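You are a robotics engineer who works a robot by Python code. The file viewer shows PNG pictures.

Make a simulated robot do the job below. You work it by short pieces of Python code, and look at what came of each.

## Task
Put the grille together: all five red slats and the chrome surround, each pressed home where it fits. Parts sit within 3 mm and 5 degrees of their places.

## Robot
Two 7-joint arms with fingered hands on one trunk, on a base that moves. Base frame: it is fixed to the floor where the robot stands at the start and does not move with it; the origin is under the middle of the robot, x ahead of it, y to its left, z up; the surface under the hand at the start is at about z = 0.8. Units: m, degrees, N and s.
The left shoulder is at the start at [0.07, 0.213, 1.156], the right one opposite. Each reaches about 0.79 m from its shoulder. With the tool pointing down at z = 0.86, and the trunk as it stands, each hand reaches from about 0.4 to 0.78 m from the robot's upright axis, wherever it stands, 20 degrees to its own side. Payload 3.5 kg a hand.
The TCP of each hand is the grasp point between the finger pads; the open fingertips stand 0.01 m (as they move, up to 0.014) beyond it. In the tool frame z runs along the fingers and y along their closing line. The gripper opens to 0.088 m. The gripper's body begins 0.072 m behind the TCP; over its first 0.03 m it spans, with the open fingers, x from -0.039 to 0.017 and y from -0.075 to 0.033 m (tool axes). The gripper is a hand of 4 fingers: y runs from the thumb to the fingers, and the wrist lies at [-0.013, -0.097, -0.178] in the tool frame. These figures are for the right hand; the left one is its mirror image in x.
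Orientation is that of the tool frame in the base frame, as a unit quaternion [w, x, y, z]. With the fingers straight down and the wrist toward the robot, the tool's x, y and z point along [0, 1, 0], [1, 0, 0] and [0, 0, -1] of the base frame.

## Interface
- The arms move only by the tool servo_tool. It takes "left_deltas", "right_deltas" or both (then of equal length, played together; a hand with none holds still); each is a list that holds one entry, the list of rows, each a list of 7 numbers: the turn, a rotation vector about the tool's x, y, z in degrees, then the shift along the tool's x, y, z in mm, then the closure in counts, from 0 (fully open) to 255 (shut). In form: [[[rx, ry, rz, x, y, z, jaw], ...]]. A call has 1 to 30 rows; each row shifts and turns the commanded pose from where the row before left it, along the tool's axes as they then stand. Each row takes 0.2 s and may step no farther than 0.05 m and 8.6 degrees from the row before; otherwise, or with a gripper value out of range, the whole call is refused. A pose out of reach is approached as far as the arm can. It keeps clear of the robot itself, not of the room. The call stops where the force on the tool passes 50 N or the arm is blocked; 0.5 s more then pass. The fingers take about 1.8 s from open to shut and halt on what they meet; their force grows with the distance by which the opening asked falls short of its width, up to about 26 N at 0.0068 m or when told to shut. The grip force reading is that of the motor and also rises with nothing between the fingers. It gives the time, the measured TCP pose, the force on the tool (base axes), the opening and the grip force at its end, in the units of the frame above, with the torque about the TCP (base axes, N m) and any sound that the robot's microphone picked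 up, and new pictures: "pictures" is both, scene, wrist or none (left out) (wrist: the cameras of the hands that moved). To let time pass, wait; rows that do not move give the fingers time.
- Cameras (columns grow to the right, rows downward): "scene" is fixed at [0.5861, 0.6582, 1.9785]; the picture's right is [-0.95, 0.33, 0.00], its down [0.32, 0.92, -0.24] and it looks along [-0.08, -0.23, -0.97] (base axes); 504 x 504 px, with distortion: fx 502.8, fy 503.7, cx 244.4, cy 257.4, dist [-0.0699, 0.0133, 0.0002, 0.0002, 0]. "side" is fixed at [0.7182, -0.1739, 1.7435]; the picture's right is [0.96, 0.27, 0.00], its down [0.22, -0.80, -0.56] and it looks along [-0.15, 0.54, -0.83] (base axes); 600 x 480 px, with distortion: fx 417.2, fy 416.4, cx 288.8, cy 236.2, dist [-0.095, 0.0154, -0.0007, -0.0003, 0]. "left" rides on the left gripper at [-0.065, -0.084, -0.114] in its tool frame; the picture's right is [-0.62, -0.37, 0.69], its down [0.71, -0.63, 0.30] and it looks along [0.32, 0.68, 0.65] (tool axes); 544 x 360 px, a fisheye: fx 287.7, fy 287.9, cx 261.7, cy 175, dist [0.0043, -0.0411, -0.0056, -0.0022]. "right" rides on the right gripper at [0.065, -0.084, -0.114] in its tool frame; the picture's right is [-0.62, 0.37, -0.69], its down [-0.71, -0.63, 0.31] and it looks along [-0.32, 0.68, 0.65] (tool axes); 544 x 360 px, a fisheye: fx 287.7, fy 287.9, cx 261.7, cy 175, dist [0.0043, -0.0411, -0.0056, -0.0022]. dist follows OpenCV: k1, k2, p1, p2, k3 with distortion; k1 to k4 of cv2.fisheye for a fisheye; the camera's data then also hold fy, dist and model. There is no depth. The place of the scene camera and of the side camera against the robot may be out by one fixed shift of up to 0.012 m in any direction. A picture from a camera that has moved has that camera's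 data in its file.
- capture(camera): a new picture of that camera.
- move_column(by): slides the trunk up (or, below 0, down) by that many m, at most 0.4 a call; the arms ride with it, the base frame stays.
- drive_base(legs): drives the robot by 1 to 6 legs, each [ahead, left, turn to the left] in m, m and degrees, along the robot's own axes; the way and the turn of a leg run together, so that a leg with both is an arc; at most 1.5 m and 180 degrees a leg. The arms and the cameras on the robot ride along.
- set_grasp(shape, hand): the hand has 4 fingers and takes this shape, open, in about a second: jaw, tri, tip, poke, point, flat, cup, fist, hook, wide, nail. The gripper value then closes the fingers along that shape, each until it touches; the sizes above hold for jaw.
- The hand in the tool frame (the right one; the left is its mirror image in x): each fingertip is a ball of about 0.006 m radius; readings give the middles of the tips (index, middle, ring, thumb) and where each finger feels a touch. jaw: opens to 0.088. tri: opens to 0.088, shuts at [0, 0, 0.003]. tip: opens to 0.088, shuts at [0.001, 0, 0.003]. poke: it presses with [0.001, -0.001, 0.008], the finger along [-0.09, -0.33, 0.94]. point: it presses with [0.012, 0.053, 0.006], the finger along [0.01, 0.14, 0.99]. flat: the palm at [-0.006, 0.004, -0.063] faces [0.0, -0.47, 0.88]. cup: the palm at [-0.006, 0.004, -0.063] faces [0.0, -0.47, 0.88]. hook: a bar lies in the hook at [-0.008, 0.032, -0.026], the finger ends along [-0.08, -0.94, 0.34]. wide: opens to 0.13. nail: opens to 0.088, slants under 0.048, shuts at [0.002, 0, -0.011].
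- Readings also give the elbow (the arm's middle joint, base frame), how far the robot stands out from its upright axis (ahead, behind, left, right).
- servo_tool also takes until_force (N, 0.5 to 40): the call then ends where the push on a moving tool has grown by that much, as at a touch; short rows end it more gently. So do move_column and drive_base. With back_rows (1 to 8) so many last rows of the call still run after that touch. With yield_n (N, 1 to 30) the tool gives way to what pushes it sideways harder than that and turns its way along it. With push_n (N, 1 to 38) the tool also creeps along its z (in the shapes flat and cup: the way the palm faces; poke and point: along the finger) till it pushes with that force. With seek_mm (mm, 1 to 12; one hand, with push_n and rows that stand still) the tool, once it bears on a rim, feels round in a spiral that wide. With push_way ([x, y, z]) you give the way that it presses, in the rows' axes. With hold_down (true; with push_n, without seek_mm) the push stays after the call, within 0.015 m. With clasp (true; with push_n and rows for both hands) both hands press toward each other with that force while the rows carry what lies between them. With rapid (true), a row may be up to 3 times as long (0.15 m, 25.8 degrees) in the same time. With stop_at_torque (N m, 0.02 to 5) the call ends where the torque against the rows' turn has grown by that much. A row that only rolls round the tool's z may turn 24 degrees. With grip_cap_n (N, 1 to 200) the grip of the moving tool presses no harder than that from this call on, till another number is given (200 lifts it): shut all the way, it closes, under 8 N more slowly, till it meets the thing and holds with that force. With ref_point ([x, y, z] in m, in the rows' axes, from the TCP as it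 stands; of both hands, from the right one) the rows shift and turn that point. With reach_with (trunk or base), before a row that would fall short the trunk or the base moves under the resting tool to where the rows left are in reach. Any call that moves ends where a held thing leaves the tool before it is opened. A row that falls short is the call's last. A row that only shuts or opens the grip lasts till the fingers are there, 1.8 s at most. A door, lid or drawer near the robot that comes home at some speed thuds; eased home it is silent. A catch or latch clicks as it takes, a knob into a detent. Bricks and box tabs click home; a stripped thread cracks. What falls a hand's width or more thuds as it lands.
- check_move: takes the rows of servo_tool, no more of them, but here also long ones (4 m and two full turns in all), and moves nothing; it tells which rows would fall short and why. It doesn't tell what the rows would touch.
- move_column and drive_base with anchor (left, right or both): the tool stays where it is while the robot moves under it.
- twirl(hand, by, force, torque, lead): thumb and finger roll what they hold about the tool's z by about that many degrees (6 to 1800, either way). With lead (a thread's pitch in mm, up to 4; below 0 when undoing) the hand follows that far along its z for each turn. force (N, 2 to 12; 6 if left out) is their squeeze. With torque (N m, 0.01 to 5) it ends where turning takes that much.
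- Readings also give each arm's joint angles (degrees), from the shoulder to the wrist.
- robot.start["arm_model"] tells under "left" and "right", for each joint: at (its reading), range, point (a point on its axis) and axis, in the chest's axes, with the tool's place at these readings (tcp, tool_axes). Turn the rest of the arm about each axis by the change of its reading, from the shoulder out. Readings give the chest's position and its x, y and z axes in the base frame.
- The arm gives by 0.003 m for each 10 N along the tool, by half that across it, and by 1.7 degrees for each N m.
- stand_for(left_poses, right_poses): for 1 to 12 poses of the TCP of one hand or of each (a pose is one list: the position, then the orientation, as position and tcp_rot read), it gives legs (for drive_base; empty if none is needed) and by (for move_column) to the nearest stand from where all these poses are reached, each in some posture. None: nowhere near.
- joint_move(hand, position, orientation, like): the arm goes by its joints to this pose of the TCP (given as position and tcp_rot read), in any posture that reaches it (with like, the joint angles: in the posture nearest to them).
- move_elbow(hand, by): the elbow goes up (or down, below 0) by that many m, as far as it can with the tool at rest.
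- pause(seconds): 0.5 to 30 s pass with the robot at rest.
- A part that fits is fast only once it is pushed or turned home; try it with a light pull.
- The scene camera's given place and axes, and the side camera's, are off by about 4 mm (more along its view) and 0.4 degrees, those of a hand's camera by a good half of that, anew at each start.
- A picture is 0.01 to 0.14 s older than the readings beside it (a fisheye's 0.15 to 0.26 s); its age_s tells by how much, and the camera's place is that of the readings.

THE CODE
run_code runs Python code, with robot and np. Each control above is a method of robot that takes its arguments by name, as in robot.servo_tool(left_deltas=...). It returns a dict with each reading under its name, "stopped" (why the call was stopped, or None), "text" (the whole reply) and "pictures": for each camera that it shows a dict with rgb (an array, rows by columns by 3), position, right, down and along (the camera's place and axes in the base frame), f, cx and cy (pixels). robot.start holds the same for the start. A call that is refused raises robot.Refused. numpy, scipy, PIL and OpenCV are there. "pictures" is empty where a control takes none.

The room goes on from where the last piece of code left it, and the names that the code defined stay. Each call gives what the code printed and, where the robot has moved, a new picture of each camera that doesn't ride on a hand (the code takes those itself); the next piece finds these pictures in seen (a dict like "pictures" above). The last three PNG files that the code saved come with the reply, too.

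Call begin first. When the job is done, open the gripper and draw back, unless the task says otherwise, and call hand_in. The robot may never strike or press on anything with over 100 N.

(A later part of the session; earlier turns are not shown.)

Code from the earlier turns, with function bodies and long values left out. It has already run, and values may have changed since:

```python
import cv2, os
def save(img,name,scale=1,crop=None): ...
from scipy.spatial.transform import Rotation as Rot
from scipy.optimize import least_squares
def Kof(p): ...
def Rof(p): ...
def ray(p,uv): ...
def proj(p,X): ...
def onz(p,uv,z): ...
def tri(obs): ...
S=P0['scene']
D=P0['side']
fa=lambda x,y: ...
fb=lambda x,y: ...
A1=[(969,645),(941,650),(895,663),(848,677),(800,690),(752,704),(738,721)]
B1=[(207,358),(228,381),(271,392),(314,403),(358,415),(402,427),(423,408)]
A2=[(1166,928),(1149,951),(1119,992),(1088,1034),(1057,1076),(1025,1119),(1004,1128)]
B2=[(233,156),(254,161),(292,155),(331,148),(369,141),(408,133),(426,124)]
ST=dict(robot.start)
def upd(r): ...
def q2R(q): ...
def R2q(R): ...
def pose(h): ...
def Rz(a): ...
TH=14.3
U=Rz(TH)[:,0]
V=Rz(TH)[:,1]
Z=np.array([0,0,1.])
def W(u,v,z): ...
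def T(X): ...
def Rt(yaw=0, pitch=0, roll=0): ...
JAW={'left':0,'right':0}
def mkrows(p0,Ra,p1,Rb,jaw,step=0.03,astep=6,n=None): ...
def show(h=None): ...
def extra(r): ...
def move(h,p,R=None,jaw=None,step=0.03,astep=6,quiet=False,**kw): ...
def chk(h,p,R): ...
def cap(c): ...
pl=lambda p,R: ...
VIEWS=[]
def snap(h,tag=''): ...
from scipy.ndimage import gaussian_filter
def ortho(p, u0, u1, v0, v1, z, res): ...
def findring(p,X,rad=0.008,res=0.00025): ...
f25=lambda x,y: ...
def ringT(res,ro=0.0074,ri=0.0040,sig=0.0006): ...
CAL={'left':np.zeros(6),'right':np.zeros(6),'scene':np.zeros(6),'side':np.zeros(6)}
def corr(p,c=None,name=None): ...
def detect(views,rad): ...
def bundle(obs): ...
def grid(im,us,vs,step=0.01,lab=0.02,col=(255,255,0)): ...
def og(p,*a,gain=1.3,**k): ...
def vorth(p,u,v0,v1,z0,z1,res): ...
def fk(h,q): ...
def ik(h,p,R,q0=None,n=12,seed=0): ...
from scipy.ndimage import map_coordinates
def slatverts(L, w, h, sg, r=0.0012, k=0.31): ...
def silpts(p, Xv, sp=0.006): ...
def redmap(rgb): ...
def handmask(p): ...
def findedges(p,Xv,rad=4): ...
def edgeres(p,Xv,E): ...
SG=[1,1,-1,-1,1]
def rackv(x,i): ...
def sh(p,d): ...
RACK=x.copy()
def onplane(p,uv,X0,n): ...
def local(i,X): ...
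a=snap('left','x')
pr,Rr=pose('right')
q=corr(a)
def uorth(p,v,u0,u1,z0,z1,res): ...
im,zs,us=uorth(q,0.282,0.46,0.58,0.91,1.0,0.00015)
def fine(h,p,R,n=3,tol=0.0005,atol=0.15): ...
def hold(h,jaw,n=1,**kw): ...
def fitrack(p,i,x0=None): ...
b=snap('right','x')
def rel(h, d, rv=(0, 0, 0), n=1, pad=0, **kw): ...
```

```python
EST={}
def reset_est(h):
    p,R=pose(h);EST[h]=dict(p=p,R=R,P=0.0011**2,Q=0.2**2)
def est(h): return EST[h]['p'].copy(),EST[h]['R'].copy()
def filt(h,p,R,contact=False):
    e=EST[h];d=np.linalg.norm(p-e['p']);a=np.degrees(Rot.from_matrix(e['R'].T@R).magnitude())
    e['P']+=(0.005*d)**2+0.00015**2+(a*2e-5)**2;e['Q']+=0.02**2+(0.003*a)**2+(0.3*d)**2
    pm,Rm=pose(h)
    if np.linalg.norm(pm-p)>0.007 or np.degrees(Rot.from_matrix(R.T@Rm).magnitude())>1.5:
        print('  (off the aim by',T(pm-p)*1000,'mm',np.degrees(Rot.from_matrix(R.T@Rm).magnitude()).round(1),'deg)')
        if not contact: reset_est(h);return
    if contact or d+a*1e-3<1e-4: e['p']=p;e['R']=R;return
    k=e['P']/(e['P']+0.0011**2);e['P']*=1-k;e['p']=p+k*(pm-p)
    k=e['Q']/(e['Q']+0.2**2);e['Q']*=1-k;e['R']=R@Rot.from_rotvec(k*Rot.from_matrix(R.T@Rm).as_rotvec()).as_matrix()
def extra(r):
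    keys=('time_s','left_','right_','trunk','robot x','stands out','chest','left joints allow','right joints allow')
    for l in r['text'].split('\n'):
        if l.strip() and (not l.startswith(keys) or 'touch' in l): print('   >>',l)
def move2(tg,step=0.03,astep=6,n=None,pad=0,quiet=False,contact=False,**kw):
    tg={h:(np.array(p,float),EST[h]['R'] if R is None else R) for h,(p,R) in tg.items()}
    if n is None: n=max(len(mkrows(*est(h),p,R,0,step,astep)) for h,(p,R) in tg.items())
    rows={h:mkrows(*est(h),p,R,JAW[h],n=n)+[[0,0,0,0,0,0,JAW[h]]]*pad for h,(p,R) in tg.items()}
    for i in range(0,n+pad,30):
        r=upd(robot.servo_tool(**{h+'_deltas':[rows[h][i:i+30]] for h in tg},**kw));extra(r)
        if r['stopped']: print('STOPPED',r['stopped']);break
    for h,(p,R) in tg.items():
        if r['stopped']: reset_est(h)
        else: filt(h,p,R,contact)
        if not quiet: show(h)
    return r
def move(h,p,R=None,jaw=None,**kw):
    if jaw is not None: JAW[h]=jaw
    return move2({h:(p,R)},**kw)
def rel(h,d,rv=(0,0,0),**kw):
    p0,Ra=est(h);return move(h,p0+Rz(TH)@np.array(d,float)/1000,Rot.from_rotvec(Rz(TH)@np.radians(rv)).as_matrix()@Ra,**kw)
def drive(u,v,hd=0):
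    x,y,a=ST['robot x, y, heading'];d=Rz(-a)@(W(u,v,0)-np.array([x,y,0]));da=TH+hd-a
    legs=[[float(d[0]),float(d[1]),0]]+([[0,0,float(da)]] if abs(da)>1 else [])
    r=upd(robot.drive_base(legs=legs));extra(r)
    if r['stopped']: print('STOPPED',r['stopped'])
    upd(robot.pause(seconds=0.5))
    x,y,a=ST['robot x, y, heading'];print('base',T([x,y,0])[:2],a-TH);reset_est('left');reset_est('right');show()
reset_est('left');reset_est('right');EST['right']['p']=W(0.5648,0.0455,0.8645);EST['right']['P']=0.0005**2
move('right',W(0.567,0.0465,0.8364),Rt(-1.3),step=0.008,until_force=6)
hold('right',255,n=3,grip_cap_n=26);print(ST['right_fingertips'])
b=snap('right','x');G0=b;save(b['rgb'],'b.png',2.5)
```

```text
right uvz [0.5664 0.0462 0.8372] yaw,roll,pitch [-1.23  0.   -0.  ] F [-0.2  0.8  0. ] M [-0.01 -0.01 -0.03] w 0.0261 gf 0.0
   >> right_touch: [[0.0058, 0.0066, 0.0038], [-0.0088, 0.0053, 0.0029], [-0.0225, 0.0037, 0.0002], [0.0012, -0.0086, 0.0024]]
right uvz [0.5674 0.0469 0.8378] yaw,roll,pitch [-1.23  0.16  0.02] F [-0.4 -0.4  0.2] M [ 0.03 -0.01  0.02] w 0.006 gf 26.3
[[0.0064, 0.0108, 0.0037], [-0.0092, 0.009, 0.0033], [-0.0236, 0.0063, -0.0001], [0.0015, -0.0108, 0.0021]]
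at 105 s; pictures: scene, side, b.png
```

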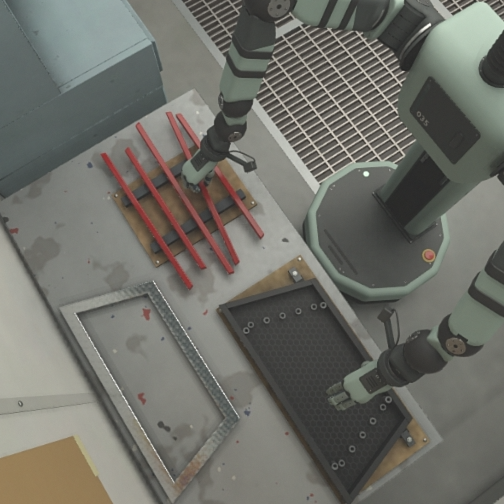

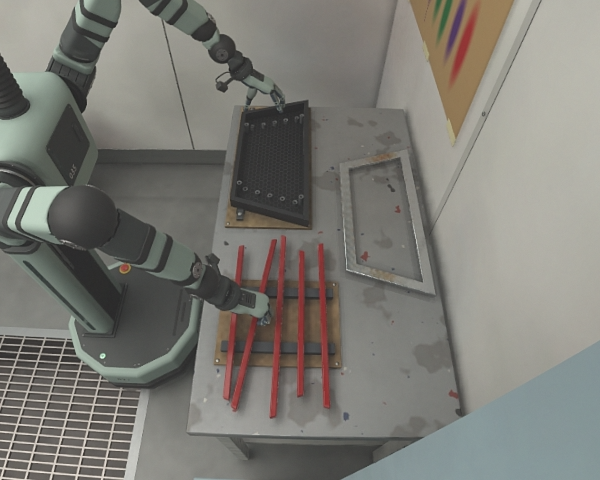

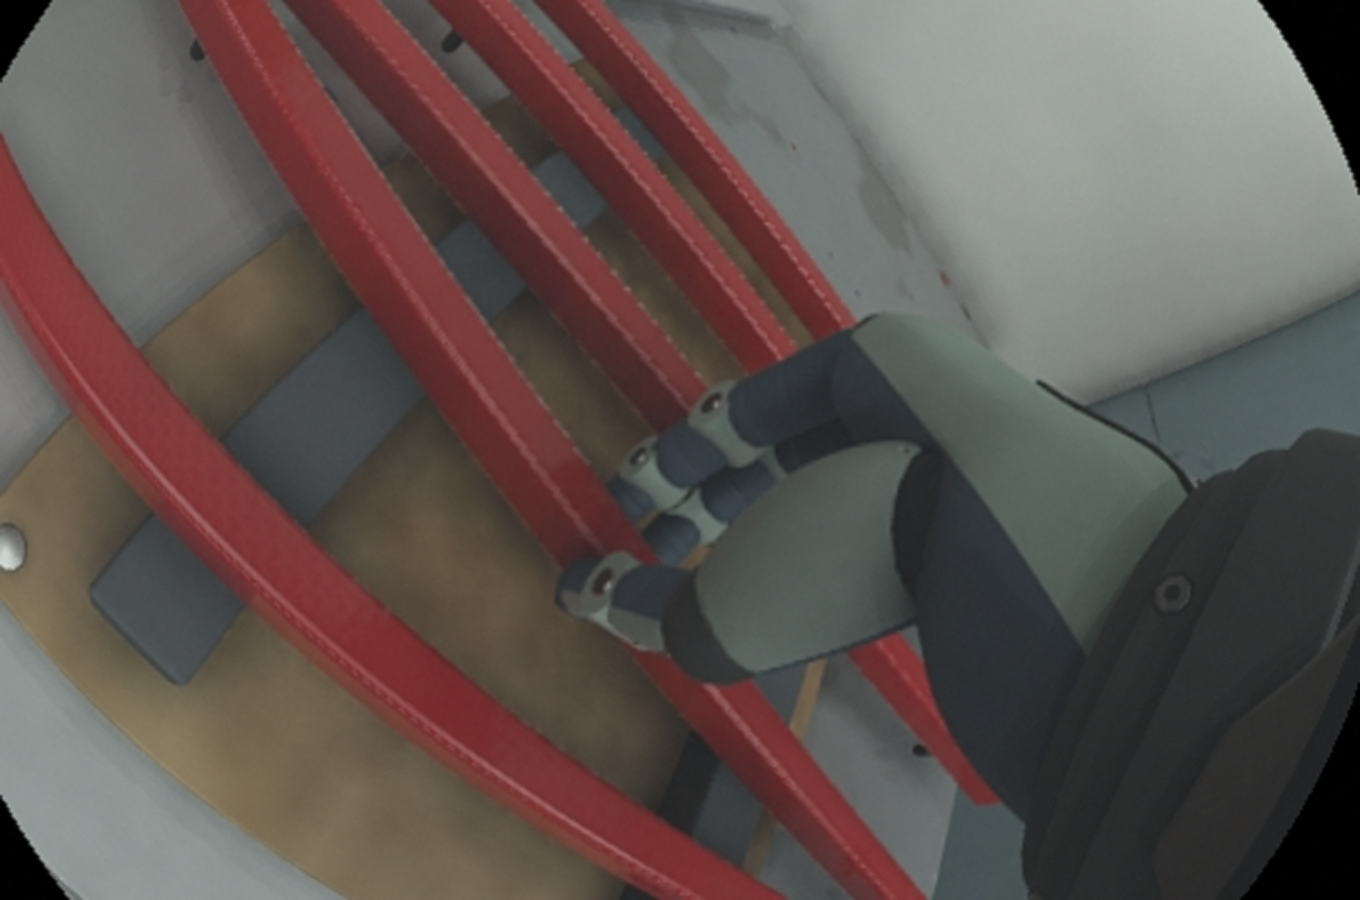

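```python
rel('right',(0,0,25),step=0.005,until_force=10);b1=snap('right','x')
rel('right',(0,0,55),step=0.015);b=snap('right','x');print(ST['right_fingertips'])
save(b['rgb'],'b.png',2.5)
```

```text
>> right_touch: [[0.0047, 0.0071, 0.004], [-0.0094, 0.0044, 0.0031], [-0.023, 0.0042, 0.0006], [-0.0007, -0.0067, 0.0015]]
right uvz [0.5669 0.0464 0.8608] yaw,roll,pitch [-1.23  0.16  0.02] F [ 0.  -0.2 -0.5] M [ 0.   -0.03  0.  ] w 0.0059 gf 26.4
   >> right_touch: [[0.0048, 0.0073, 0.0037], [-0.0095, 0.005, 0.0028], [-0.023, 0.0033, 0.0005], [-0.0003, -0.0077, 0.0019]]
right uvz [0.5666 0.047  0.916 ] yaw,roll,pitch [-1.23  0.   -0.  ] F [ 0.3  0.1 -0.1] M [ 0.02 -0.    0.  ] w 0.006 gf 26.3
[[0.0038, 0.0096, 0.0034], [-0.0108, 0.0089, 0.003], [-0.0241, 0.0071, -0.0001], [-0.0006, -0.0114, 0.0025]]
at 109 s; pictures: scene, side, b.png
```

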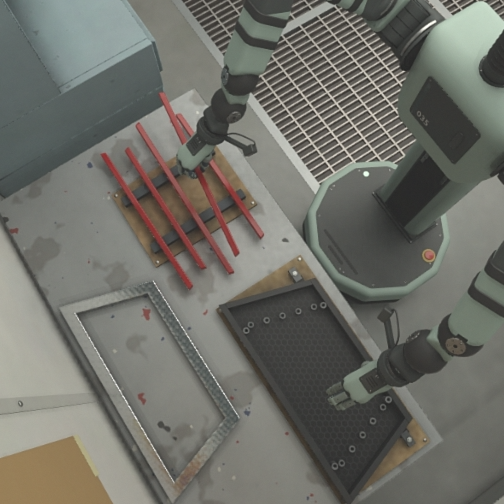

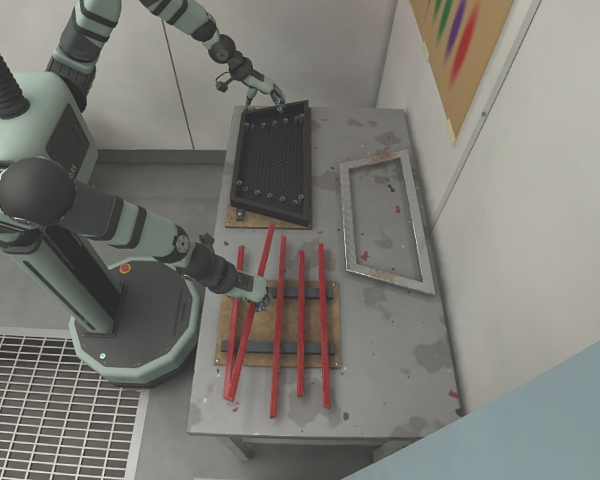

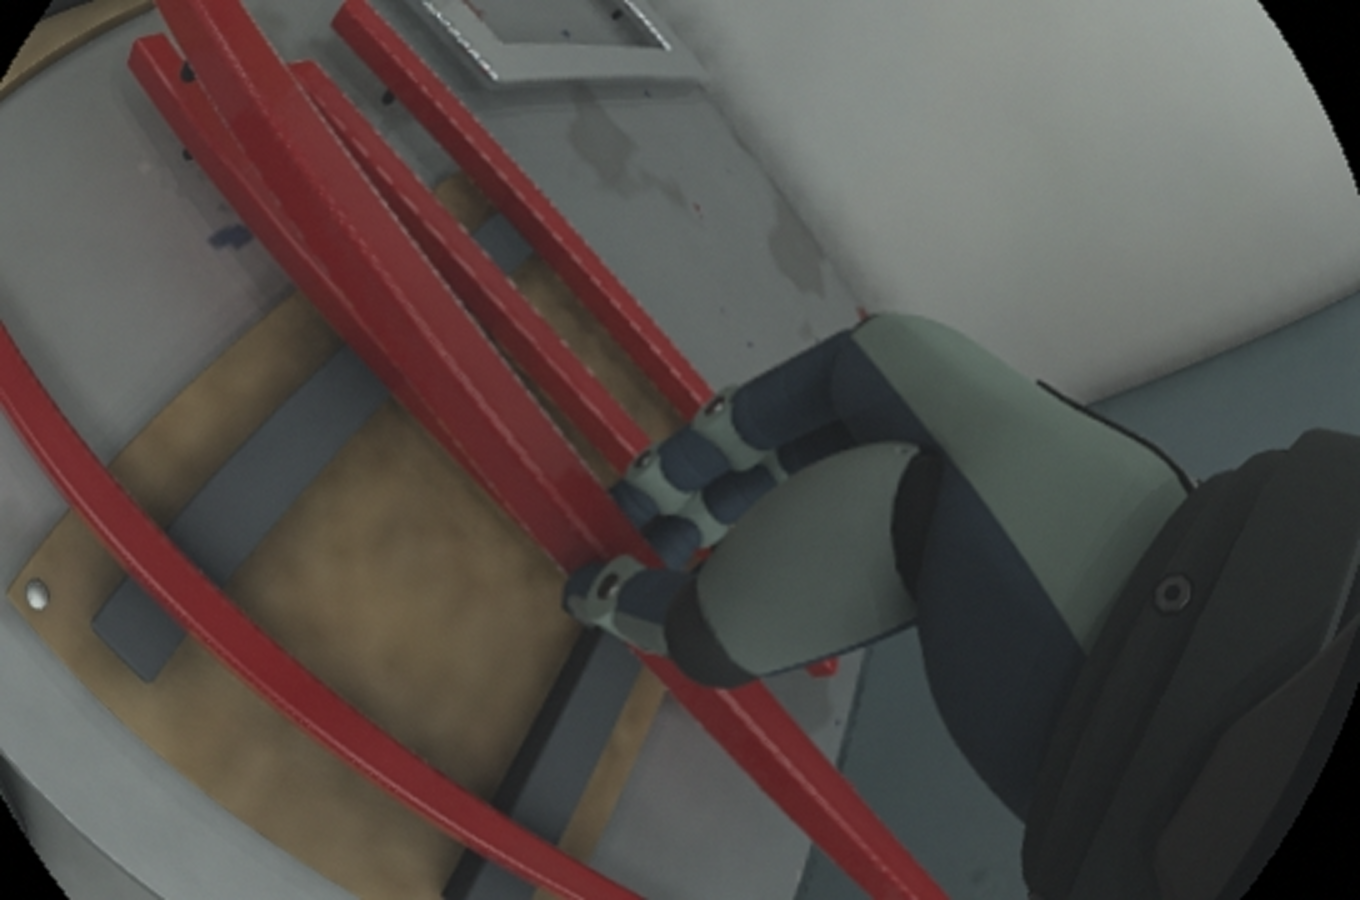

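```python
def sockmodel(m):
    uc,vc,a,zl,zh,pitch,hs,dh,un,uf,hn,hf=m
    loc=[(un,hn,zh)]+[((i-2)*pitch,hs+(i-2)*dh,zl) for i in range(5)]+[(uf,hf,zh)]
    L=np.array([(x,s*y,z) for s in(-1,1) for x,y,z in loc]);return L@Rz(TH+a).T+W(uc,vc,0)
m0=np.array([0.582,0.5705,-0.4,0.826,0.842,0.036,0.1556,0.0111,-0.088,0.088,0.1238,0.1717])
hv=[(k,p) for k,p in enumerate(VIEWS[:30]) if p['hand'] in('left','right')]
obs=detect(hv,0.004);ks=sorted(set(o[0] for o in obs));print(len(obs),ks)
def jit(p,d):
    q=dict(p);Rj=Rot.from_rotvec(d[3:]).as_matrix();q['position']=p['tcp']+Rj@(p['position']-p['tcp'])+d[:3]
    q['right'],q['down'],q['along']=Rof(p)@Rj.T;return q
byk={k:[o for o in obs if o[0]==k] for k in ks}
def res(x):
    cal={'left':x[:6],'right':x[6:12]};X=sockmodel(x[12:24]);out=[]
    for n,k in enumerate(ks):
        q=jit(corr(VIEWS[k],cal[VIEWS[k]['hand']]),x[24+6*n:30+6*n])
        out.append(((proj(q,X[[o[1] for o in byk[k]]])-np.array([o[2] for o in byk[k]]))/0.15).ravel())
    return np.r_[np.concatenate(out),x[:12]/np.array(([.002]*3+[.004]*3)*2),x[24:]/np.array(([.0009]*3+[.003]*3)*len(ks))]
x0=np.r_[CAL['left'],CAL['right'],m0,np.zeros(6*len(ks))];xs=np.full(len(x0),.001);xs[14]=.3
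o=least_squares(res,x0,loss='soft_l1',x_scale=xs);x=o.x
print(x[:6],x[6:12]);print(x[12:24]);print(np.sqrt((o.fun[:2*len(obs)]**2).mean())*.15);print(x[24:].reshape(-1,6).std(0))
cov=np.linalg.inv(o.jac.T@o.jac);print(np.sqrt(np.diag(cov))[:24])
CAL['left']=x[:6];CAL['right']=x[6:12];SM=x[12:24];SK=sockmodel(SM);print(T(SK))
```

```text
149 [0, 1, 2, 3, 4, 5, 6, 7, 8, 9, 11, 12, 13, 14, 15, 16, 17, 18, 19, 26, 27, 28]
[ 0.0018  0.0018  0.002   0.0032 -0.0027 -0.0022] [-0.0007  0.0021 -0.0042  0.0025  0.0006  0.0026]
[ 0.5829  0.57   -0.2895  0.827   0.8432  0.0359  0.1559  0.0112 -0.0884  0.0885  0.124   0.1719]
0.07576121911493126
[0.0004 0.0006 0.0006 0.0008 0.0009 0.0011]
[0.001  0.0007 0.0009 0.002  0.0019 0.0019 0.001  0.0008 0.001  0.0021 0.0018 0.0019 0.0006 0.0006 0.1104 0.0012 0.0012 0.0001 0.0004 0.     0.0002 0.0003
 0.0003 0.0004]
[[0.4939 0.4465 0.8432]
 [0.5104 0.4368 0.827 ]
 [0.5462 0.4254 0.827 ]
 [0.5821 0.4141 0.827 ]
 [0.618  0.4027 0.827 ]
 [0.6538 0.3913 0.827 ]
 [0.6705 0.3976 0.8432]
 [0.4951 0.6944 0.8432]
 [0.5117 0.7039 0.827 ]
 [0.5477 0.7149 0.827 ]
 [0.5837 0.7259 0.827 ]
 [0.6197 0.737  0.827 ]
 [0.6556 0.748  0.827 ]
 [0.6722 0.7415 0.8432]]
at 109 s; pictures: none, as the robot has not moved
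```

```python
def capf(c):
    p=robot.capture(camera=c)['pictures'][c];p['hand']=c;return p
def avgf(c,n=3):
    ps=[capf(c) for i in range(n)];p=ps[0];p['rgb']=np.clip(np.mean([q['rgb'].astype(np.float32) for q in ps],0)+.5,0,255).astype(np.uint8);return p
S['hand']='scene';D['hand']='side'
FIX0={}
for nm,p,pts,f_ in(('scene',S,A1+A2,fa),('side',D,B1+B2,fb)):
    c=np.zeros(6);so=[(s,np.array(f_(*a))) for s,a in enumerate(pts)];E=[[]]*5
    for it,rad in enumerate((0,3,2,1.5)):
        if it:
            q=corr(p,c);so=[]
            for s in range(14):
                Y,sc=findring(q,SK[s],0.004)
                if sc>0.7: so.append((s,proj(q,Y)[0]))
            E=[findedges(q,rackv(RACK,i),rad) for i in range(5)]
        def f(c):
            q=corr(p,c);return np.r_[np.concatenate([(proj(q,SK[s])[0]-uv)/0.1 for s,uv in so]),np.concatenate([edgeres(q,rackv(RACK,i),E[i]) for i in range(5)])/1.5,c/np.array([.008]*3+[.007]*3)]
        o=least_squares(f,c,loss='soft_l1',x_scale=.001);c=o.x
    CAL[nm]=c;print(nm,c,len(so),o.fun[:2*len(so)].std()*.1,np.median(np.abs(o.fun[2*len(so):-6]))*1.5)
    q=corr(p)
    print(np.array([T(findring(q,SK[s],0.004)[0]-SK[s])[:2]*1000 for s,_ in so]).round(1).T)
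    for i in range(5): print(i,fitrack(q,i)[0]-RACK[4*i:4*i+3])
```

```text
scene [ 0.     -0.0065  0.0098  0.0047  0.0038 -0.0049] 14 0.11919301466689745 0.19774470576539876
[[-0.1  0.  -0.4 -0.5 -0.4 -0.8 -0.3  0.2  0.2 -0.   0.   0.2 -0.1  0.4]
 [ 0.2  0.2  0.  -0.2 -0.1 -0.2 -0.2  0.2  0.1  0.1  0.  -0.2  0.  -0.4]]
0 [-0.     -0.0001 -0.1219]
1 [ 0.0001 -0.0001 -0.0894]
2 [ 0.0003 -0.0004 -0.1494]
3 [ 0.0005 -0.0006 -0.1355]
4 [ 0.0008 -0.0004 -0.1722]
side [-0.0052  0.0007  0.0044 -0.001  -0.0043 -0.0022] 13 0.11638625377455901 0.18122337544516945
[[-0.1 -0.  -0.5 -0.4 -0.4 -0.9 -0.6  0.1  0.   0.2  0.1  0.1  0.2]
 [-0.1  0.2 -0.2 -0.  -0.1 -0.6  0.1  0.2  0.3 -0.9 -0.4  1.1  0.1]]
0 [-0.0001  0.0013 -0.1213]
1 [ 0.0001  0.0012 -0.1382]
2 [ 0.0003  0.0011 -0.1218]
3 [ 0.0004  0.0008 -0.1498]
4 [ 0.0007  0.0012 -0.1977]
at 109 s; pictures: none, as the robot has not moved
```

```python
drive(0.04,0.62)
SA=SM[2]  # yaw of the body
def slot(j): return (SK[1+j]+SK[8+j])/2
move('right',slot(3)+V*0.003+Z*(0.895-0.827),Rt(SA+7.5))
move('left',W(0.63,0.80,0.925),Rt(0))
a=snap('left','x');b=snap('right','x');save(a['rgb'],'a.png',2.5);save(b['rgb'],'b.png',2.5)
```

```text
>> right_touch: [[0.0036, 0.0073, 0.0041], [-0.0089, 0.0057, 0.0029], [-0.0225, 0.0034, 0.0007], [-0.0007, -0.0078, 0.0015]]
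base [0.0382 0.6158] 0.5999999999999996
left uvz [0.5654 0.9178 0.9814] yaw,roll,pitch [ 0.65 -0.16 -0.02] F [ 0.5  0.3 -0.3] M [0.02 0.03 0.01] w 0.0874 gf 0.0
right uvz [0.5791 0.3657 0.9162] yaw,roll,pitch [-0.49  0.   -0.  ] F [-0.9 -0.4 -0.5] M [-0.   -0.01 -0.03] w 0.006 gf 25.9
   >> right_touch: [[0.0035, 0.0068, 0.0038], [-0.0092, 0.0046, 0.0026], [-0.0222, 0.0039, 0.0], [-0.0009, -0.0081, 0.0017]]
right uvz [0.6182 0.5738 0.8956] yaw,roll,pitch [ 6.64  0.25 -0.04] F [-0.4 -0.2 -1.2] M [0.   0.02 0.02] w 0.0059 gf 25.5
   >> right_touch: [[0.0056, 0.0051, 0.0044], [-0.0093, 0.0057, 0.0033], [-0.0232, 0.0052, 0.0002], [-0.0005, -0.0085, 0.0022]]
left uvz [0.6312 0.8038 0.9271] yaw,roll,pitch [ 0.08 -0.3  -0.2 ] F [ 0.8  1.2 -0.6] M [ 0.05 -0.    0.02] w 0.0874 gf 0.0
at 118 s; pictures: scene, side, a.png, b.png
```

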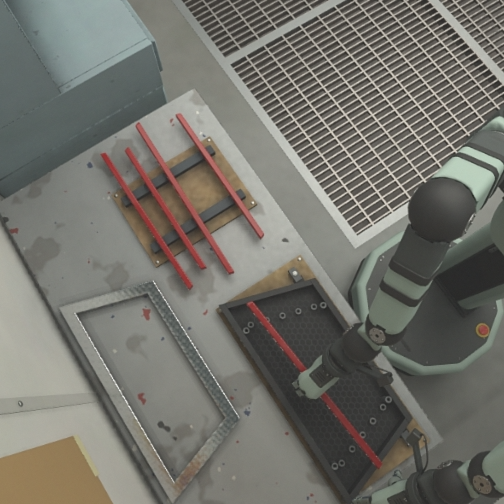

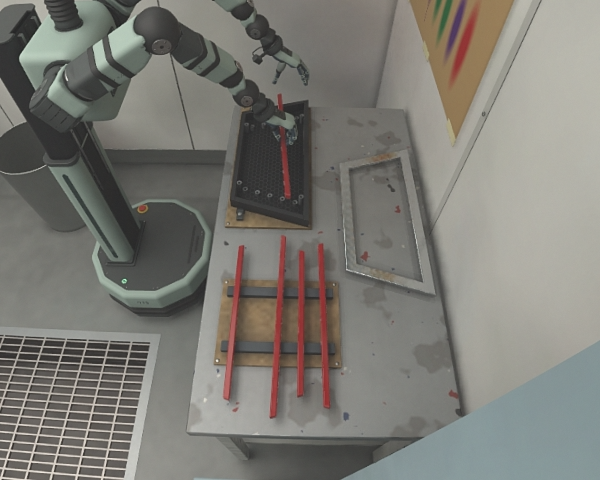

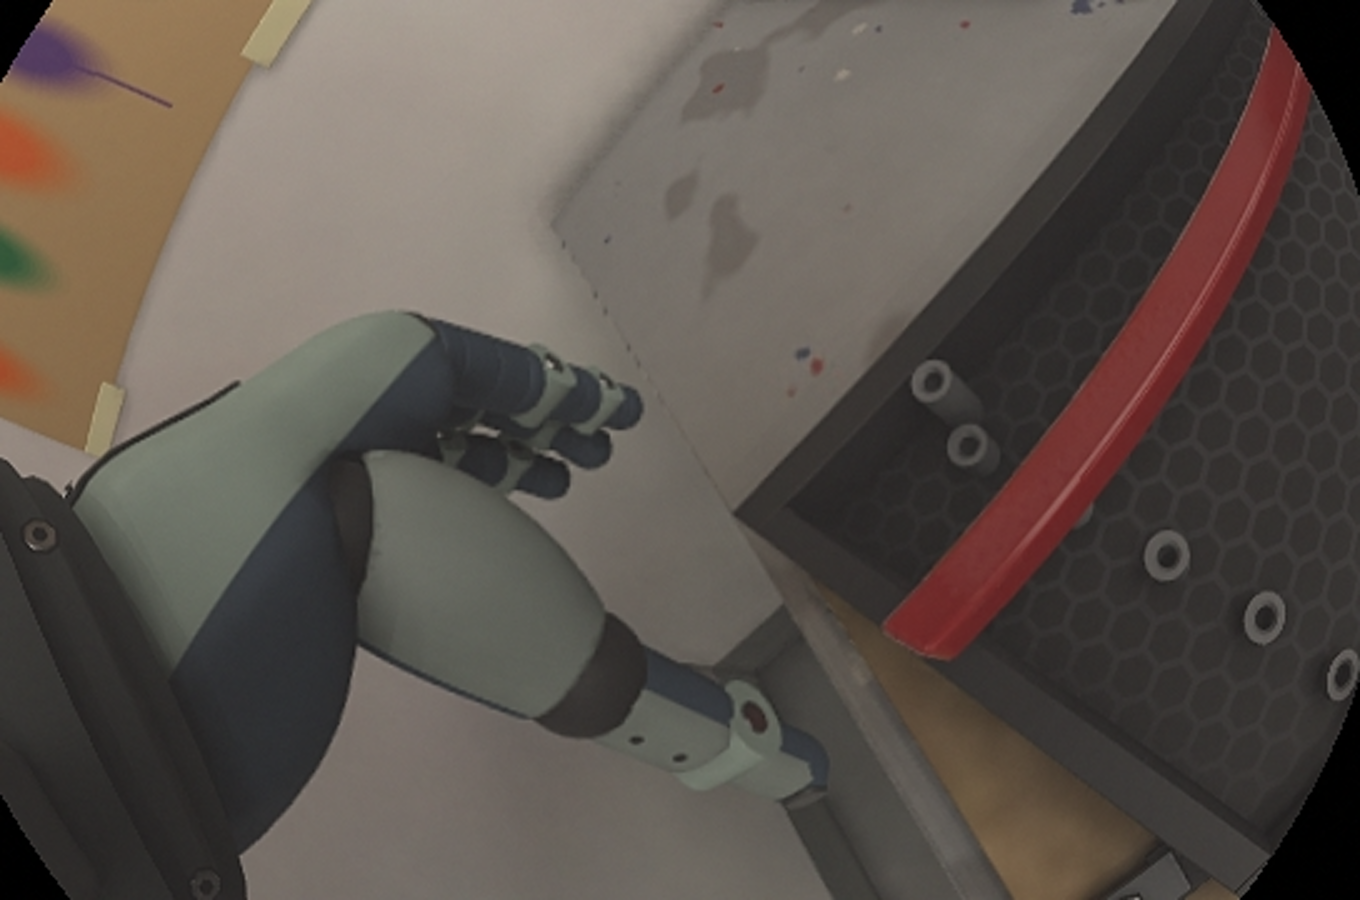

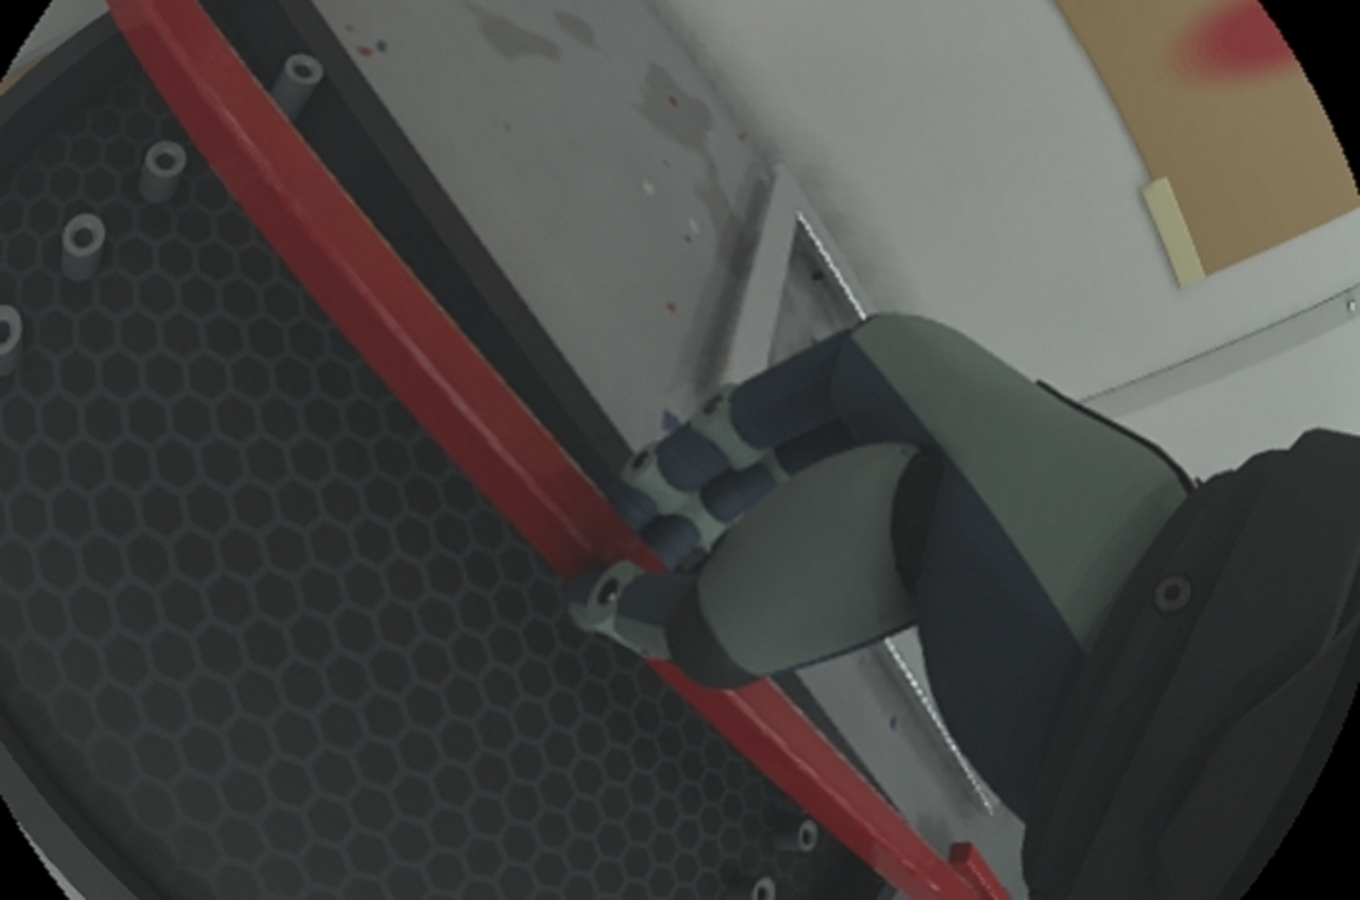

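```python
def sR(y): return Rz(TH+y[3])@Rot.from_euler('XY',[y[4],y[5]],degrees=True).as_matrix()
def sverts(y,L,sg=1): return slatverts(L,0.0129,0.0146,sg)@sR(y).T+W(*y[:3])
def spegs(y,L): return np.array([[0,-(L/2-0.0467),-0.0271],[0,L/2-0.0467,-0.0271]])@sR(y).T+W(*y[:3])
def ringobs(q,rad=0.005,thr=0.74):
    so=[]
    for s in range(14):
        uv=proj(q,SK[s])[0]
        if not(12<uv[0]<q['rgb'].shape[1]-12 and 12<uv[1]<q['rgb'].shape[0]-12): continue
        d=SK[s]-q['position']
        if -d[2]/np.linalg.norm(d)<0.5: continue
        Y,sc=findring(q,SK[s],rad)
        if sc>thr: so.append((s,proj(q,Y)[0]))
    return so
def coarse(y,L,views,sg=1,span=(0.008,9,3)):
    best=None;t=np.linspace(-L/2+.01,L/2-.01,50)
    for p in views:
        if 'red' not in p: p['red']=redmap(p['rgb'])
    rm=[np.clip(gaussian_filter(p['red'],1.0),0,70) for p in views]
    for du in np.arange(-span[0],span[0]+1e-6,0.002):
        for da in np.arange(-span[1],span[1]+.01,0.5):
            for dr in np.arange(-span[2],span[2]+.01,1):
                z=y+np.array([du,0,0,da,dr,0]);X=W(*z[:3])+np.c_[0*t,t,0*t-.007]@sR(z).T;sc=0
                for p,m in zip(views,rm):
                    uv=proj(p,X);sc+=map_coordinates(m,[uv[:,1],uv[:,0]],order=1).sum()
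                if best is None or sc>best[0]: best=(sc,z)
    return best[1]
def fitslat(y,L,hviews,fviews,sg=1,rads=(6,4,2.5,1.5),rings=True,verbose=True):
    hq=[corr(p) for p in hviews];fq=[corr(p) for p in fviews];so=[ringobs(q) if rings else [] for q in hq];y0=np.array(y,float)
    x=np.r_[y,np.zeros(6*len(hq))]
    for rad in rads:
        cams=[jit(q,x[6+6*k:12+6*k]) for k,q in enumerate(hq)]+fq
        for c,q in zip(cams,hq+fq):
            if 'red' not in q: q['red']=redmap(q['rgb'])
            c['red']=q['red']
        E=[findedges(c,sverts(x[:6],L,sg),rad if c['model']=='fisheye' else min(rad,2.5)) for c in cams]
        def f(x,parts=False):
            cams=[jit(q,x[6+6*k:12+6*k]) for k,q in enumerate(hq)]+fq;Xv=sverts(x[:6],L,sg)
            er=[edgeres(c,Xv,e) for c,e in zip(cams,E)]
            if parts: return er
            out=[e/0.4 for e in er]
            for c,s_ in zip(cams,so):
                if s_: out.append(((proj(c,SK[[a for a,_ in s_]])-np.array([b for _,b in s_]))/0.15).ravel())
            out+=[x[6:]/np.array(([.0015]*3+[.003]*3)*len(hq)),(x[:6]-y0)/np.array([.01,.01,.01,5,5,6])]
            return np.concatenate(out)
        o=least_squares(f,x,loss='soft_l1' if rad>3 else 'cauchy',f_scale=1.5,x_scale=np.r_[[.001]*3,[.3,.3,2],[.001]*(6*len(hq))]);x=o.x
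    if verbose:
        print('slat',x[:3].round(4),'yaw,tilt,twist',x[3:6].round(2),'| n',[len(e) for e in E],'rings',[len(s) for s in so],'res',[round(float(np.median(np.abs(e))),2) if len(e) else None for e in f(x,True)],'jit',[ (T(x[6+6*k:9+6*k])*1000).round(1) for k in range(len(hq))])
    return x[:6],[jit(q,x[6+6*k:12+6*k]) for k,q in enumerate(hq)]+fq
def overlay(c,Xv,extra_=None,sc=2.0,crop=None):
    im=cv2.resize(c['rgb'],None,fx=sc,fy=sc,interpolation=cv2.INTER_CUBIC)
    for i,j,t in silpts(c,Xv,0.004):
        uv=(proj(c,Xv[i]*(1-t)+Xv[j]*t)[0]+.5)*sc-.5;cv2.circle(im,(int(round(uv[0])),int(round(uv[1]))),1,(0,255,255),-1)
    if extra_ is not None:
        for X in extra_:
            uv=(proj(c,X)[0]+.5)*sc-.5;cv2.circle(im,(int(round(uv[0])),int(round(uv[1]))),2,(255,255,0),-1)
    return im
def pegerr(y,L,j):
    pg=spegs(y,L);print('peg - socket (u,v,z mm): right',(T(pg[0]-SK[1+j])*1000).round(1),'left',(T(pg[1]-SK[8+j])*1000).round(1))
L=RACK[7];fs=[avgf('scene'),avgf('side')]
y=coarse(np.r_[T(est('right')[0])+[0,-0.003,0.003],0,0,0],L,[corr(p) for p in fs+[a,b]]);print(y)
y,cams=fitslat(y,L,[a,b],fs);pegerr(y,L,3)
save(np.vstack([overlay(c,sverts(y,L),spegs(y,L)) for c in cams[:2]]),'a.png')
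robot.pause(seconds=5)
a=snap('left','x');b=snap('right','x');fs=[avgf('scene'),avgf('side')]
y,cams=fitslat(y,L,[a,b],fs);pegerr(y,L,3)
```

```text
[ 0.6164  0.5705  0.8984  4.5    -2.      0.    ]
slat [0.6162 0.5689 0.8999] yaw,tilt,twist [ 4.82 -0.56  3.35] | n [49, 90, 129, 121] rings [4, 4] res [0.07, 0.08, 0.15, 0.12] jit [array([ 0.2, -1.5, -0. ]), array([ 0.5,  0.4, -1.1])]
peg - socket (u,v,z mm): right [10.7 -0.5 47.5] left [-19.1  -2.1  44.2]
slat [0.6159 0.57   0.9   ] yaw,tilt,twist [ 2.15 -1.4   2.78] | n [52, 88, 129, 120] rings [3, 4] res [0.03, 0.11, 0.08, 0.11] jit [array([-0.3, -1. , -0.1]), array([ 0.6,  0.4, -1.1])]
peg - socket (u,v,z mm): right [ 2.9 -0.2 50. ] left [-11.3  -0.9  41.9]
at 124 s; pictures: scene, side, a.png
```

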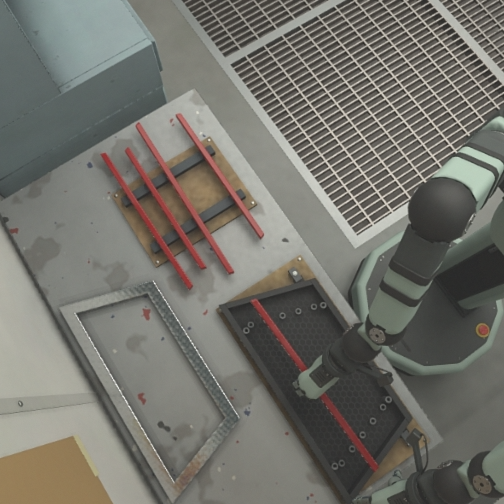

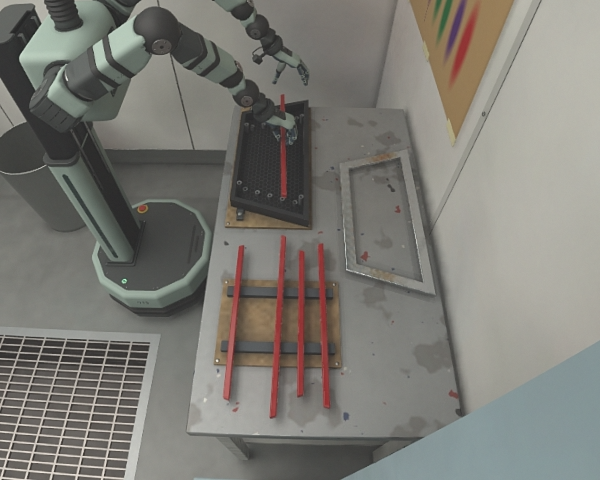

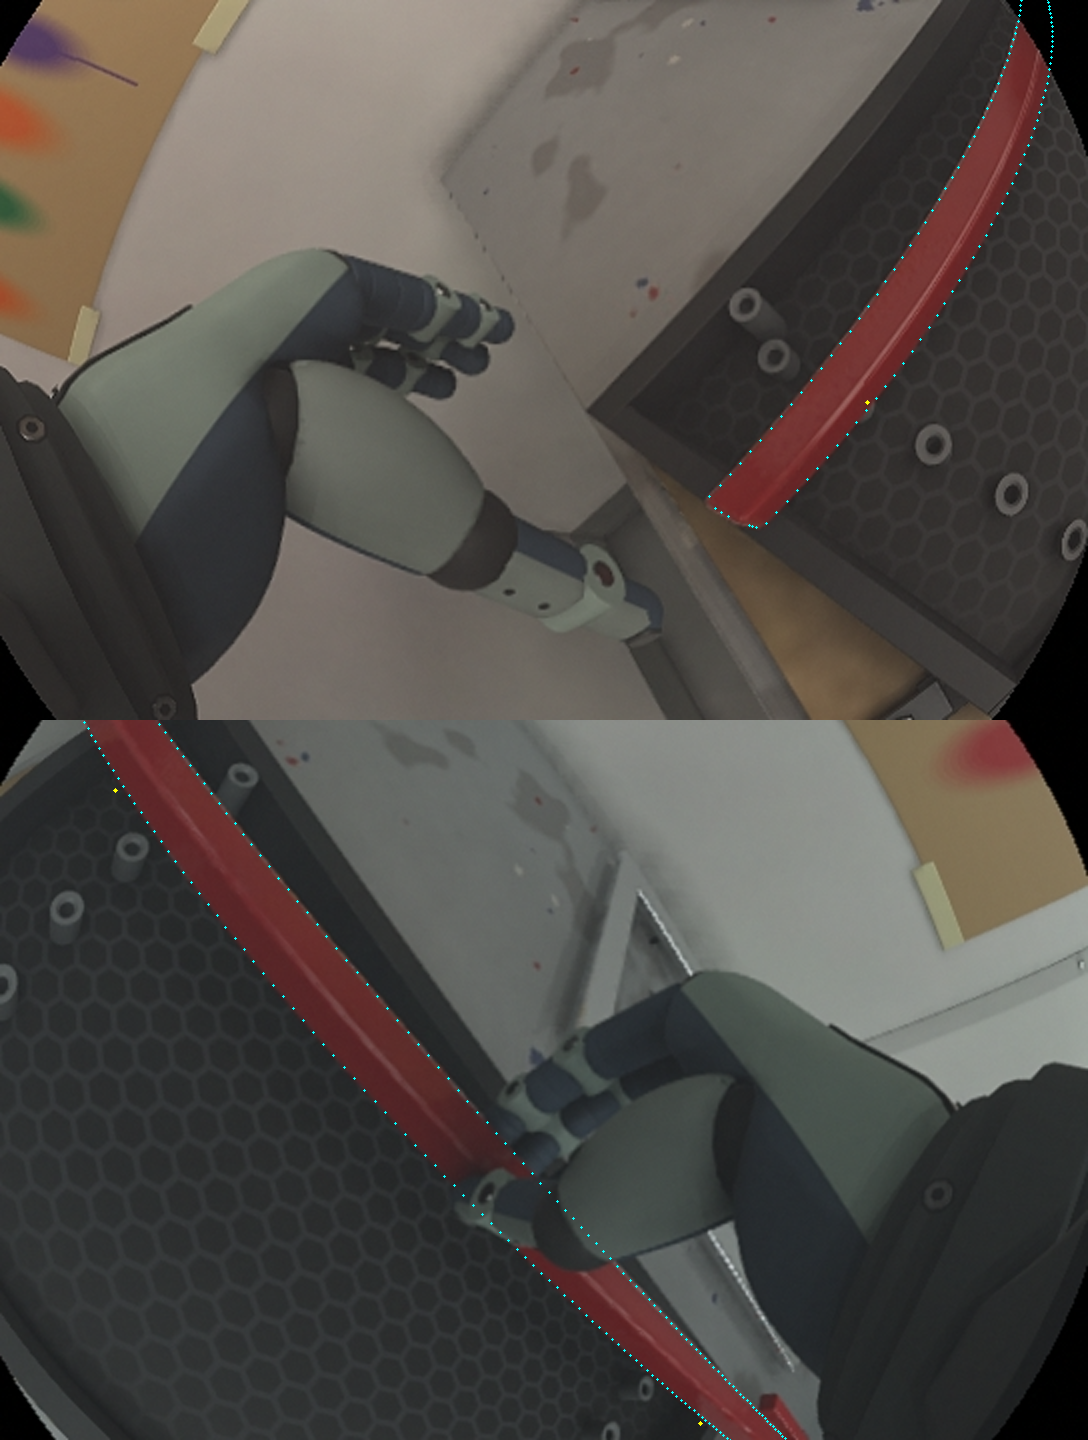

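```python
def snap(h,tag='x',wait=0):
    if wait: upd(robot.pause(seconds=wait))
    r=upd(robot.capture(camera=h)); p=r['pictures'][h]; p['hand']=h; p['tcp'],p['R']=pose(h); p['tag']=tag
    return p
def look(y,L,hs=('left','right'),wait=0.5,sg=1,span=None,**k):
    global HVs,FVs,CAMS
    if wait: upd(robot.pause(seconds=wait))
    HVs=[snap(h) for h in hs];FVs=[capf('scene'),capf('side')]
    if span is not None: y=coarse(y,L,[corr(p) for p in HVs+FVs],sg,span)
    y,CAMS=fitslat(y,L,HVs,FVs,sg,**k);return y
for i in range(8):
    y=look(y,L,wait=1.5,span=(0,4,1));print(ST['time_s'],ST['right_grip_width'],ST['right_grip_force'],ST['right_fingertips'])
```

```text
slat [0.616 0.57  0.9  ] yaw,tilt,twist [ 2.26 -1.43  2.86] | n [52, 89, 129, 123] rings [4, 4] res [0.04, 0.14, 0.08, 0.1] jit [array([-0.2, -1. , -0.4]), array([ 0.6,  0.4, -1.1])]
125.2 0.0059 26.1 [[0.0051, 0.0094, 0.0028], [-0.0086, 0.0087, 0.0023], [-0.0233, 0.007, 0.0004], [-0.0001, -0.0119, 0.0019]]
slat [0.616  0.5699 0.9   ] yaw,tilt,twist [ 2.26 -1.43  2.94] | n [52, 89, 129, 121] rings [4, 4] res [0.05, 0.13, 0.08, 0.09] jit [array([-0.2, -1. , -0.4]), array([ 0.6,  0.4, -1.1])]
126.7 0.0059 25.6 [[0.0051, 0.0094, 0.0028], [-0.0086, 0.0087, 0.0023], [-0.0233, 0.007, 0.0004], [-0.0001, -0.0119, 0.0019]]
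slat [0.616  0.5699 0.9   ] yaw,tilt,twist [ 2.26 -1.44  2.84] | n [52, 89, 129, 124] rings [4, 4] res [0.04, 0.15, 0.08, 0.1] jit [array([-0.1, -1. , -0.4]), array([ 0.6,  0.5, -1.1])]
128.2 0.0059 26.3 [[0.0051, 0.0094, 0.0028], [-0.0086, 0.0087, 0.0023], [-0.0233, 0.007, 0.0004], [-0.0001, -0.0119, 0.0019]]
slat [0.616  0.5699 0.9   ] yaw,tilt,twist [ 2.26 -1.43  2.88] | n [52, 89, 129, 121] rings [4, 4] res [0.04, 0.09, 0.06, 0.1] jit [array([-0.2, -1. , -0.4]), array([ 0.6,  0.4, -1.1])]
129.7 0.0059 25.8 [[0.0051, 0.0094, 0.0028], [-0.0086, 0.0087, 0.0023], [-0.0233, 0.007, 0.0004], [-0.0001, -0.0119, 0.0019]]
slat [0.616  0.5699 0.9   ] yaw,tilt,twist [ 2.26 -1.44  2.89] | n [52, 89, 129, 124] rings [4, 4] res [0.04, 0.11, 0.08, 0.09] jit [array([-0.2, -1. , -0.4]), array([ 0.6,  0.5, -1.1])]
131.2 0.0059 26.0 [[0.0051, 0.0094, 0.0028], [-0.0086, 0.0087, 0.0023], [-0.0233, 0.007, 0.0004], [-0.0001, -0.0119, 0.0019]]
slat [0.6162 0.5695 0.9   ] yaw,tilt,twist [ 2.99 -0.9   2.84] | n [52, 91, 130, 119] rings [4, 4] res [0.03, 0.06, 0.06, 0.1] jit [array([-0., -1., -0.]), array([ 0.7,  0.3, -1.1])]
132.7 0.0052 26.1 [[0.0052, 0.0087, 0.0036], [-0.0086, 0.0087, 0.0023], [-0.0227, 0.0076, 0.0001], [-0.0001, -0.0119, 0.0019]]
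slat [0.6162 0.5698 0.8999] yaw,tilt,twist [ 3.05 -1.17  3.01] | n [52, 91, 129, 121] rings [4, 4] res [0.05, 0.08, 0.07, 0.11] jit [array([-0.3, -1. , -0.2]), array([ 0.6,  0.5, -1.1])]
134.2 0.0052 26.4 [[0.0052, 0.0087, 0.0036], [-0.0086, 0.0087, 0.0023], [-0.0227, 0.0076, 0.0001], [-0.0001, -0.0119, 0.0019]]
slat [0.6162 0.5698 0.8999] yaw,tilt,twist [ 3.05 -1.16  3.  ] | n [52, 91, 129, 119] rings [4, 4] res [0.04, 0.08, 0.07, 0.11] jit [array([-0.3, -1. , -0.2]), array([ 0.6,  0.4, -1.1])]
135.7 0.0052 25.6 [[0.0052, 0.0087, 0.0036], [-0.0086, 0.0087, 0.0023], [-0.0227, 0.0076, 0.0001], [-0.0001, -0.0119, 0.0019]]
at 136 s; pictures: scene, side
```

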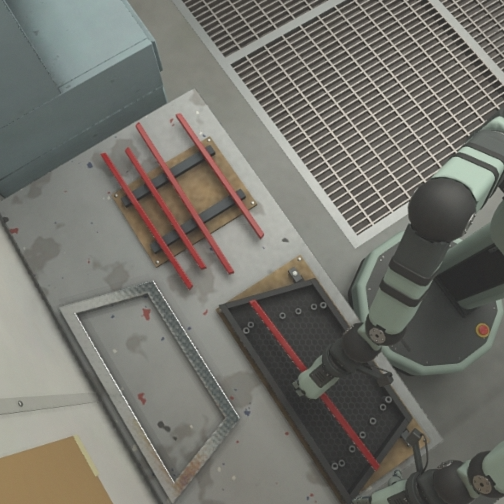

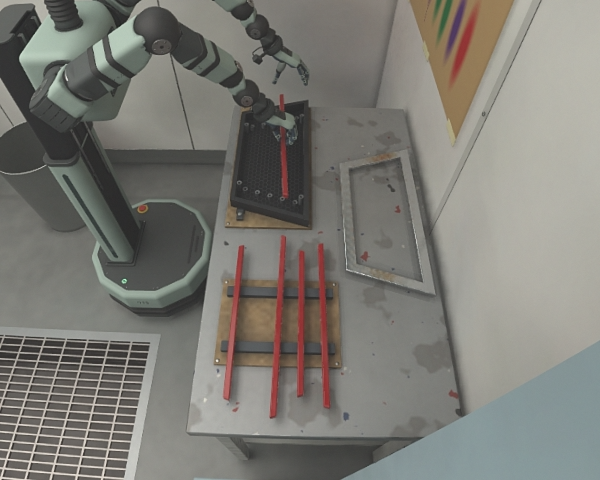

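```python
def align(y,L,j,gap,twist=True,h='right',**kw):
    # turn and shift the hand so that the pegs stand gap (m) over sockets j
    tgt=np.r_[T(slot(j))+[0,0,0.0271+gap],SA,0,0 if twist else y[5]]
    Rd=sR(tgt)@sR(y).T;mid=spegs(y,L).mean(0);p,R=est(h)
    r=move(h,slot(j)+Z*gap+Rd@(p-mid),Rd@R,quiet=True,**{'step':0.006,'astep':1.5,**kw});show(h)
    return tgt,r
hold('right',255,n=3,grip_cap_n=14)
for i in range(3): y=look(y,L,wait=1.5,span=(0,4,1))
y,r=align(y,L,3,0.015,until_force=4)
for i in range(3):
    y=look(y,L,wait=1,span=(0,3,1));pegerr(y,L,3)
```

```text
>> right_touch: [[0.0061, 0.0057, 0.0037], [-0.0098, 0.0055, 0.0028], [-0.0234, 0.0045, -0.0002], [-0.0014, -0.0078, 0.0033]]
right uvz [0.616  0.5737 0.8952] yaw,roll,pitch [ 7.14  0.25 -0.03] F [ 0.3 -0.2 -0.6] M [-0.01 -0.01  0.  ] w 0.0065 gf 14.3
slat [0.616  0.5694 0.9   ] yaw,tilt,twist [ 7.43 -2.19  1.61] | n [47, 103, 127, 120] rings [4, 3] res [0.03, 0.09, 0.1, 0.11] jit [array([-0.3, -1.2, -0.1]), array([ 0.5,  0.4, -1. ])]
slat [0.6162 0.5696 0.8999] yaw,tilt,twist [ 7.49 -1.08  2.04] | n [47, 98, 126, 124] rings [4, 3] res [0.03, 0.07, 0.09, 0.11] jit [array([-0.3, -1.1, -0.1]), array([ 0.5,  0.3, -1. ])]
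slat [0.616  0.5697 0.9001] yaw,tilt,twist [ 6.34 -1.96  1.76] | n [48, 96, 127, 120] rings [4, 4] res [0.03, 0.07, 0.09, 0.11] jit [array([-0.2, -1.1, -0.1]), array([ 0.5,  0.4, -1. ])]
   >> right_touch: [[0.0056, 0.0068, 0.0042], [-0.0097, 0.0062, 0.0029], [-0.0236, 0.0056, 0.0001], [0.0006, -0.0085, 0.0022]]
right uvz [0.6218 0.574  0.8649] yaw,roll,pitch [0.53 2.22 1.76] F [-0.1  0.1 -0.7] M [ 0.01 -0.   -0.02] w 0.0072 gf 13.9
slat [0.621  0.5706 0.8703] yaw,tilt,twist [-0.03  0.62  0.58] | n [58, 100, 132, 118] rings [4, 3] res [0.08, 0.06, 0.05, 0.13] jit [array([-0.2, -1. , -0.2]), array([0.9, 0.4, 0.4])]
peg - socket (u,v,z mm): right [ 2.6  1.3 14.3] left [ 1.1  0.9 17.9]
slat [0.6207 0.5709 0.8704] yaw,tilt,twist [-0.52  0.37  0.27] | n [58, 99, 133, 118] rings [4, 3] res [0.13, 0.1, 0.06, 0.1] jit [array([-0.9, -0.8, -0.6]), array([0.9, 0.7, 0.3])]
peg - socket (u,v,z mm): right [ 1.1  1.4 15.2] left [ 2.4  1.  17.3]
slat [0.6206 0.5706 0.8702] yaw,tilt,twist [-0.57  0.67  0.13] | n [58, 99, 132, 121] rings [4, 3] res [0.1, 0.07, 0.08, 0.12] jit [array([-0.2, -1. , -0.2]), array([0.9, 0.5, 0.4])]
peg - socket (u,v,z mm): right [ 0.9  1.3 14.1] left [ 2.6  0.9 18. ]
at 146 s; pictures: scene, side
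```

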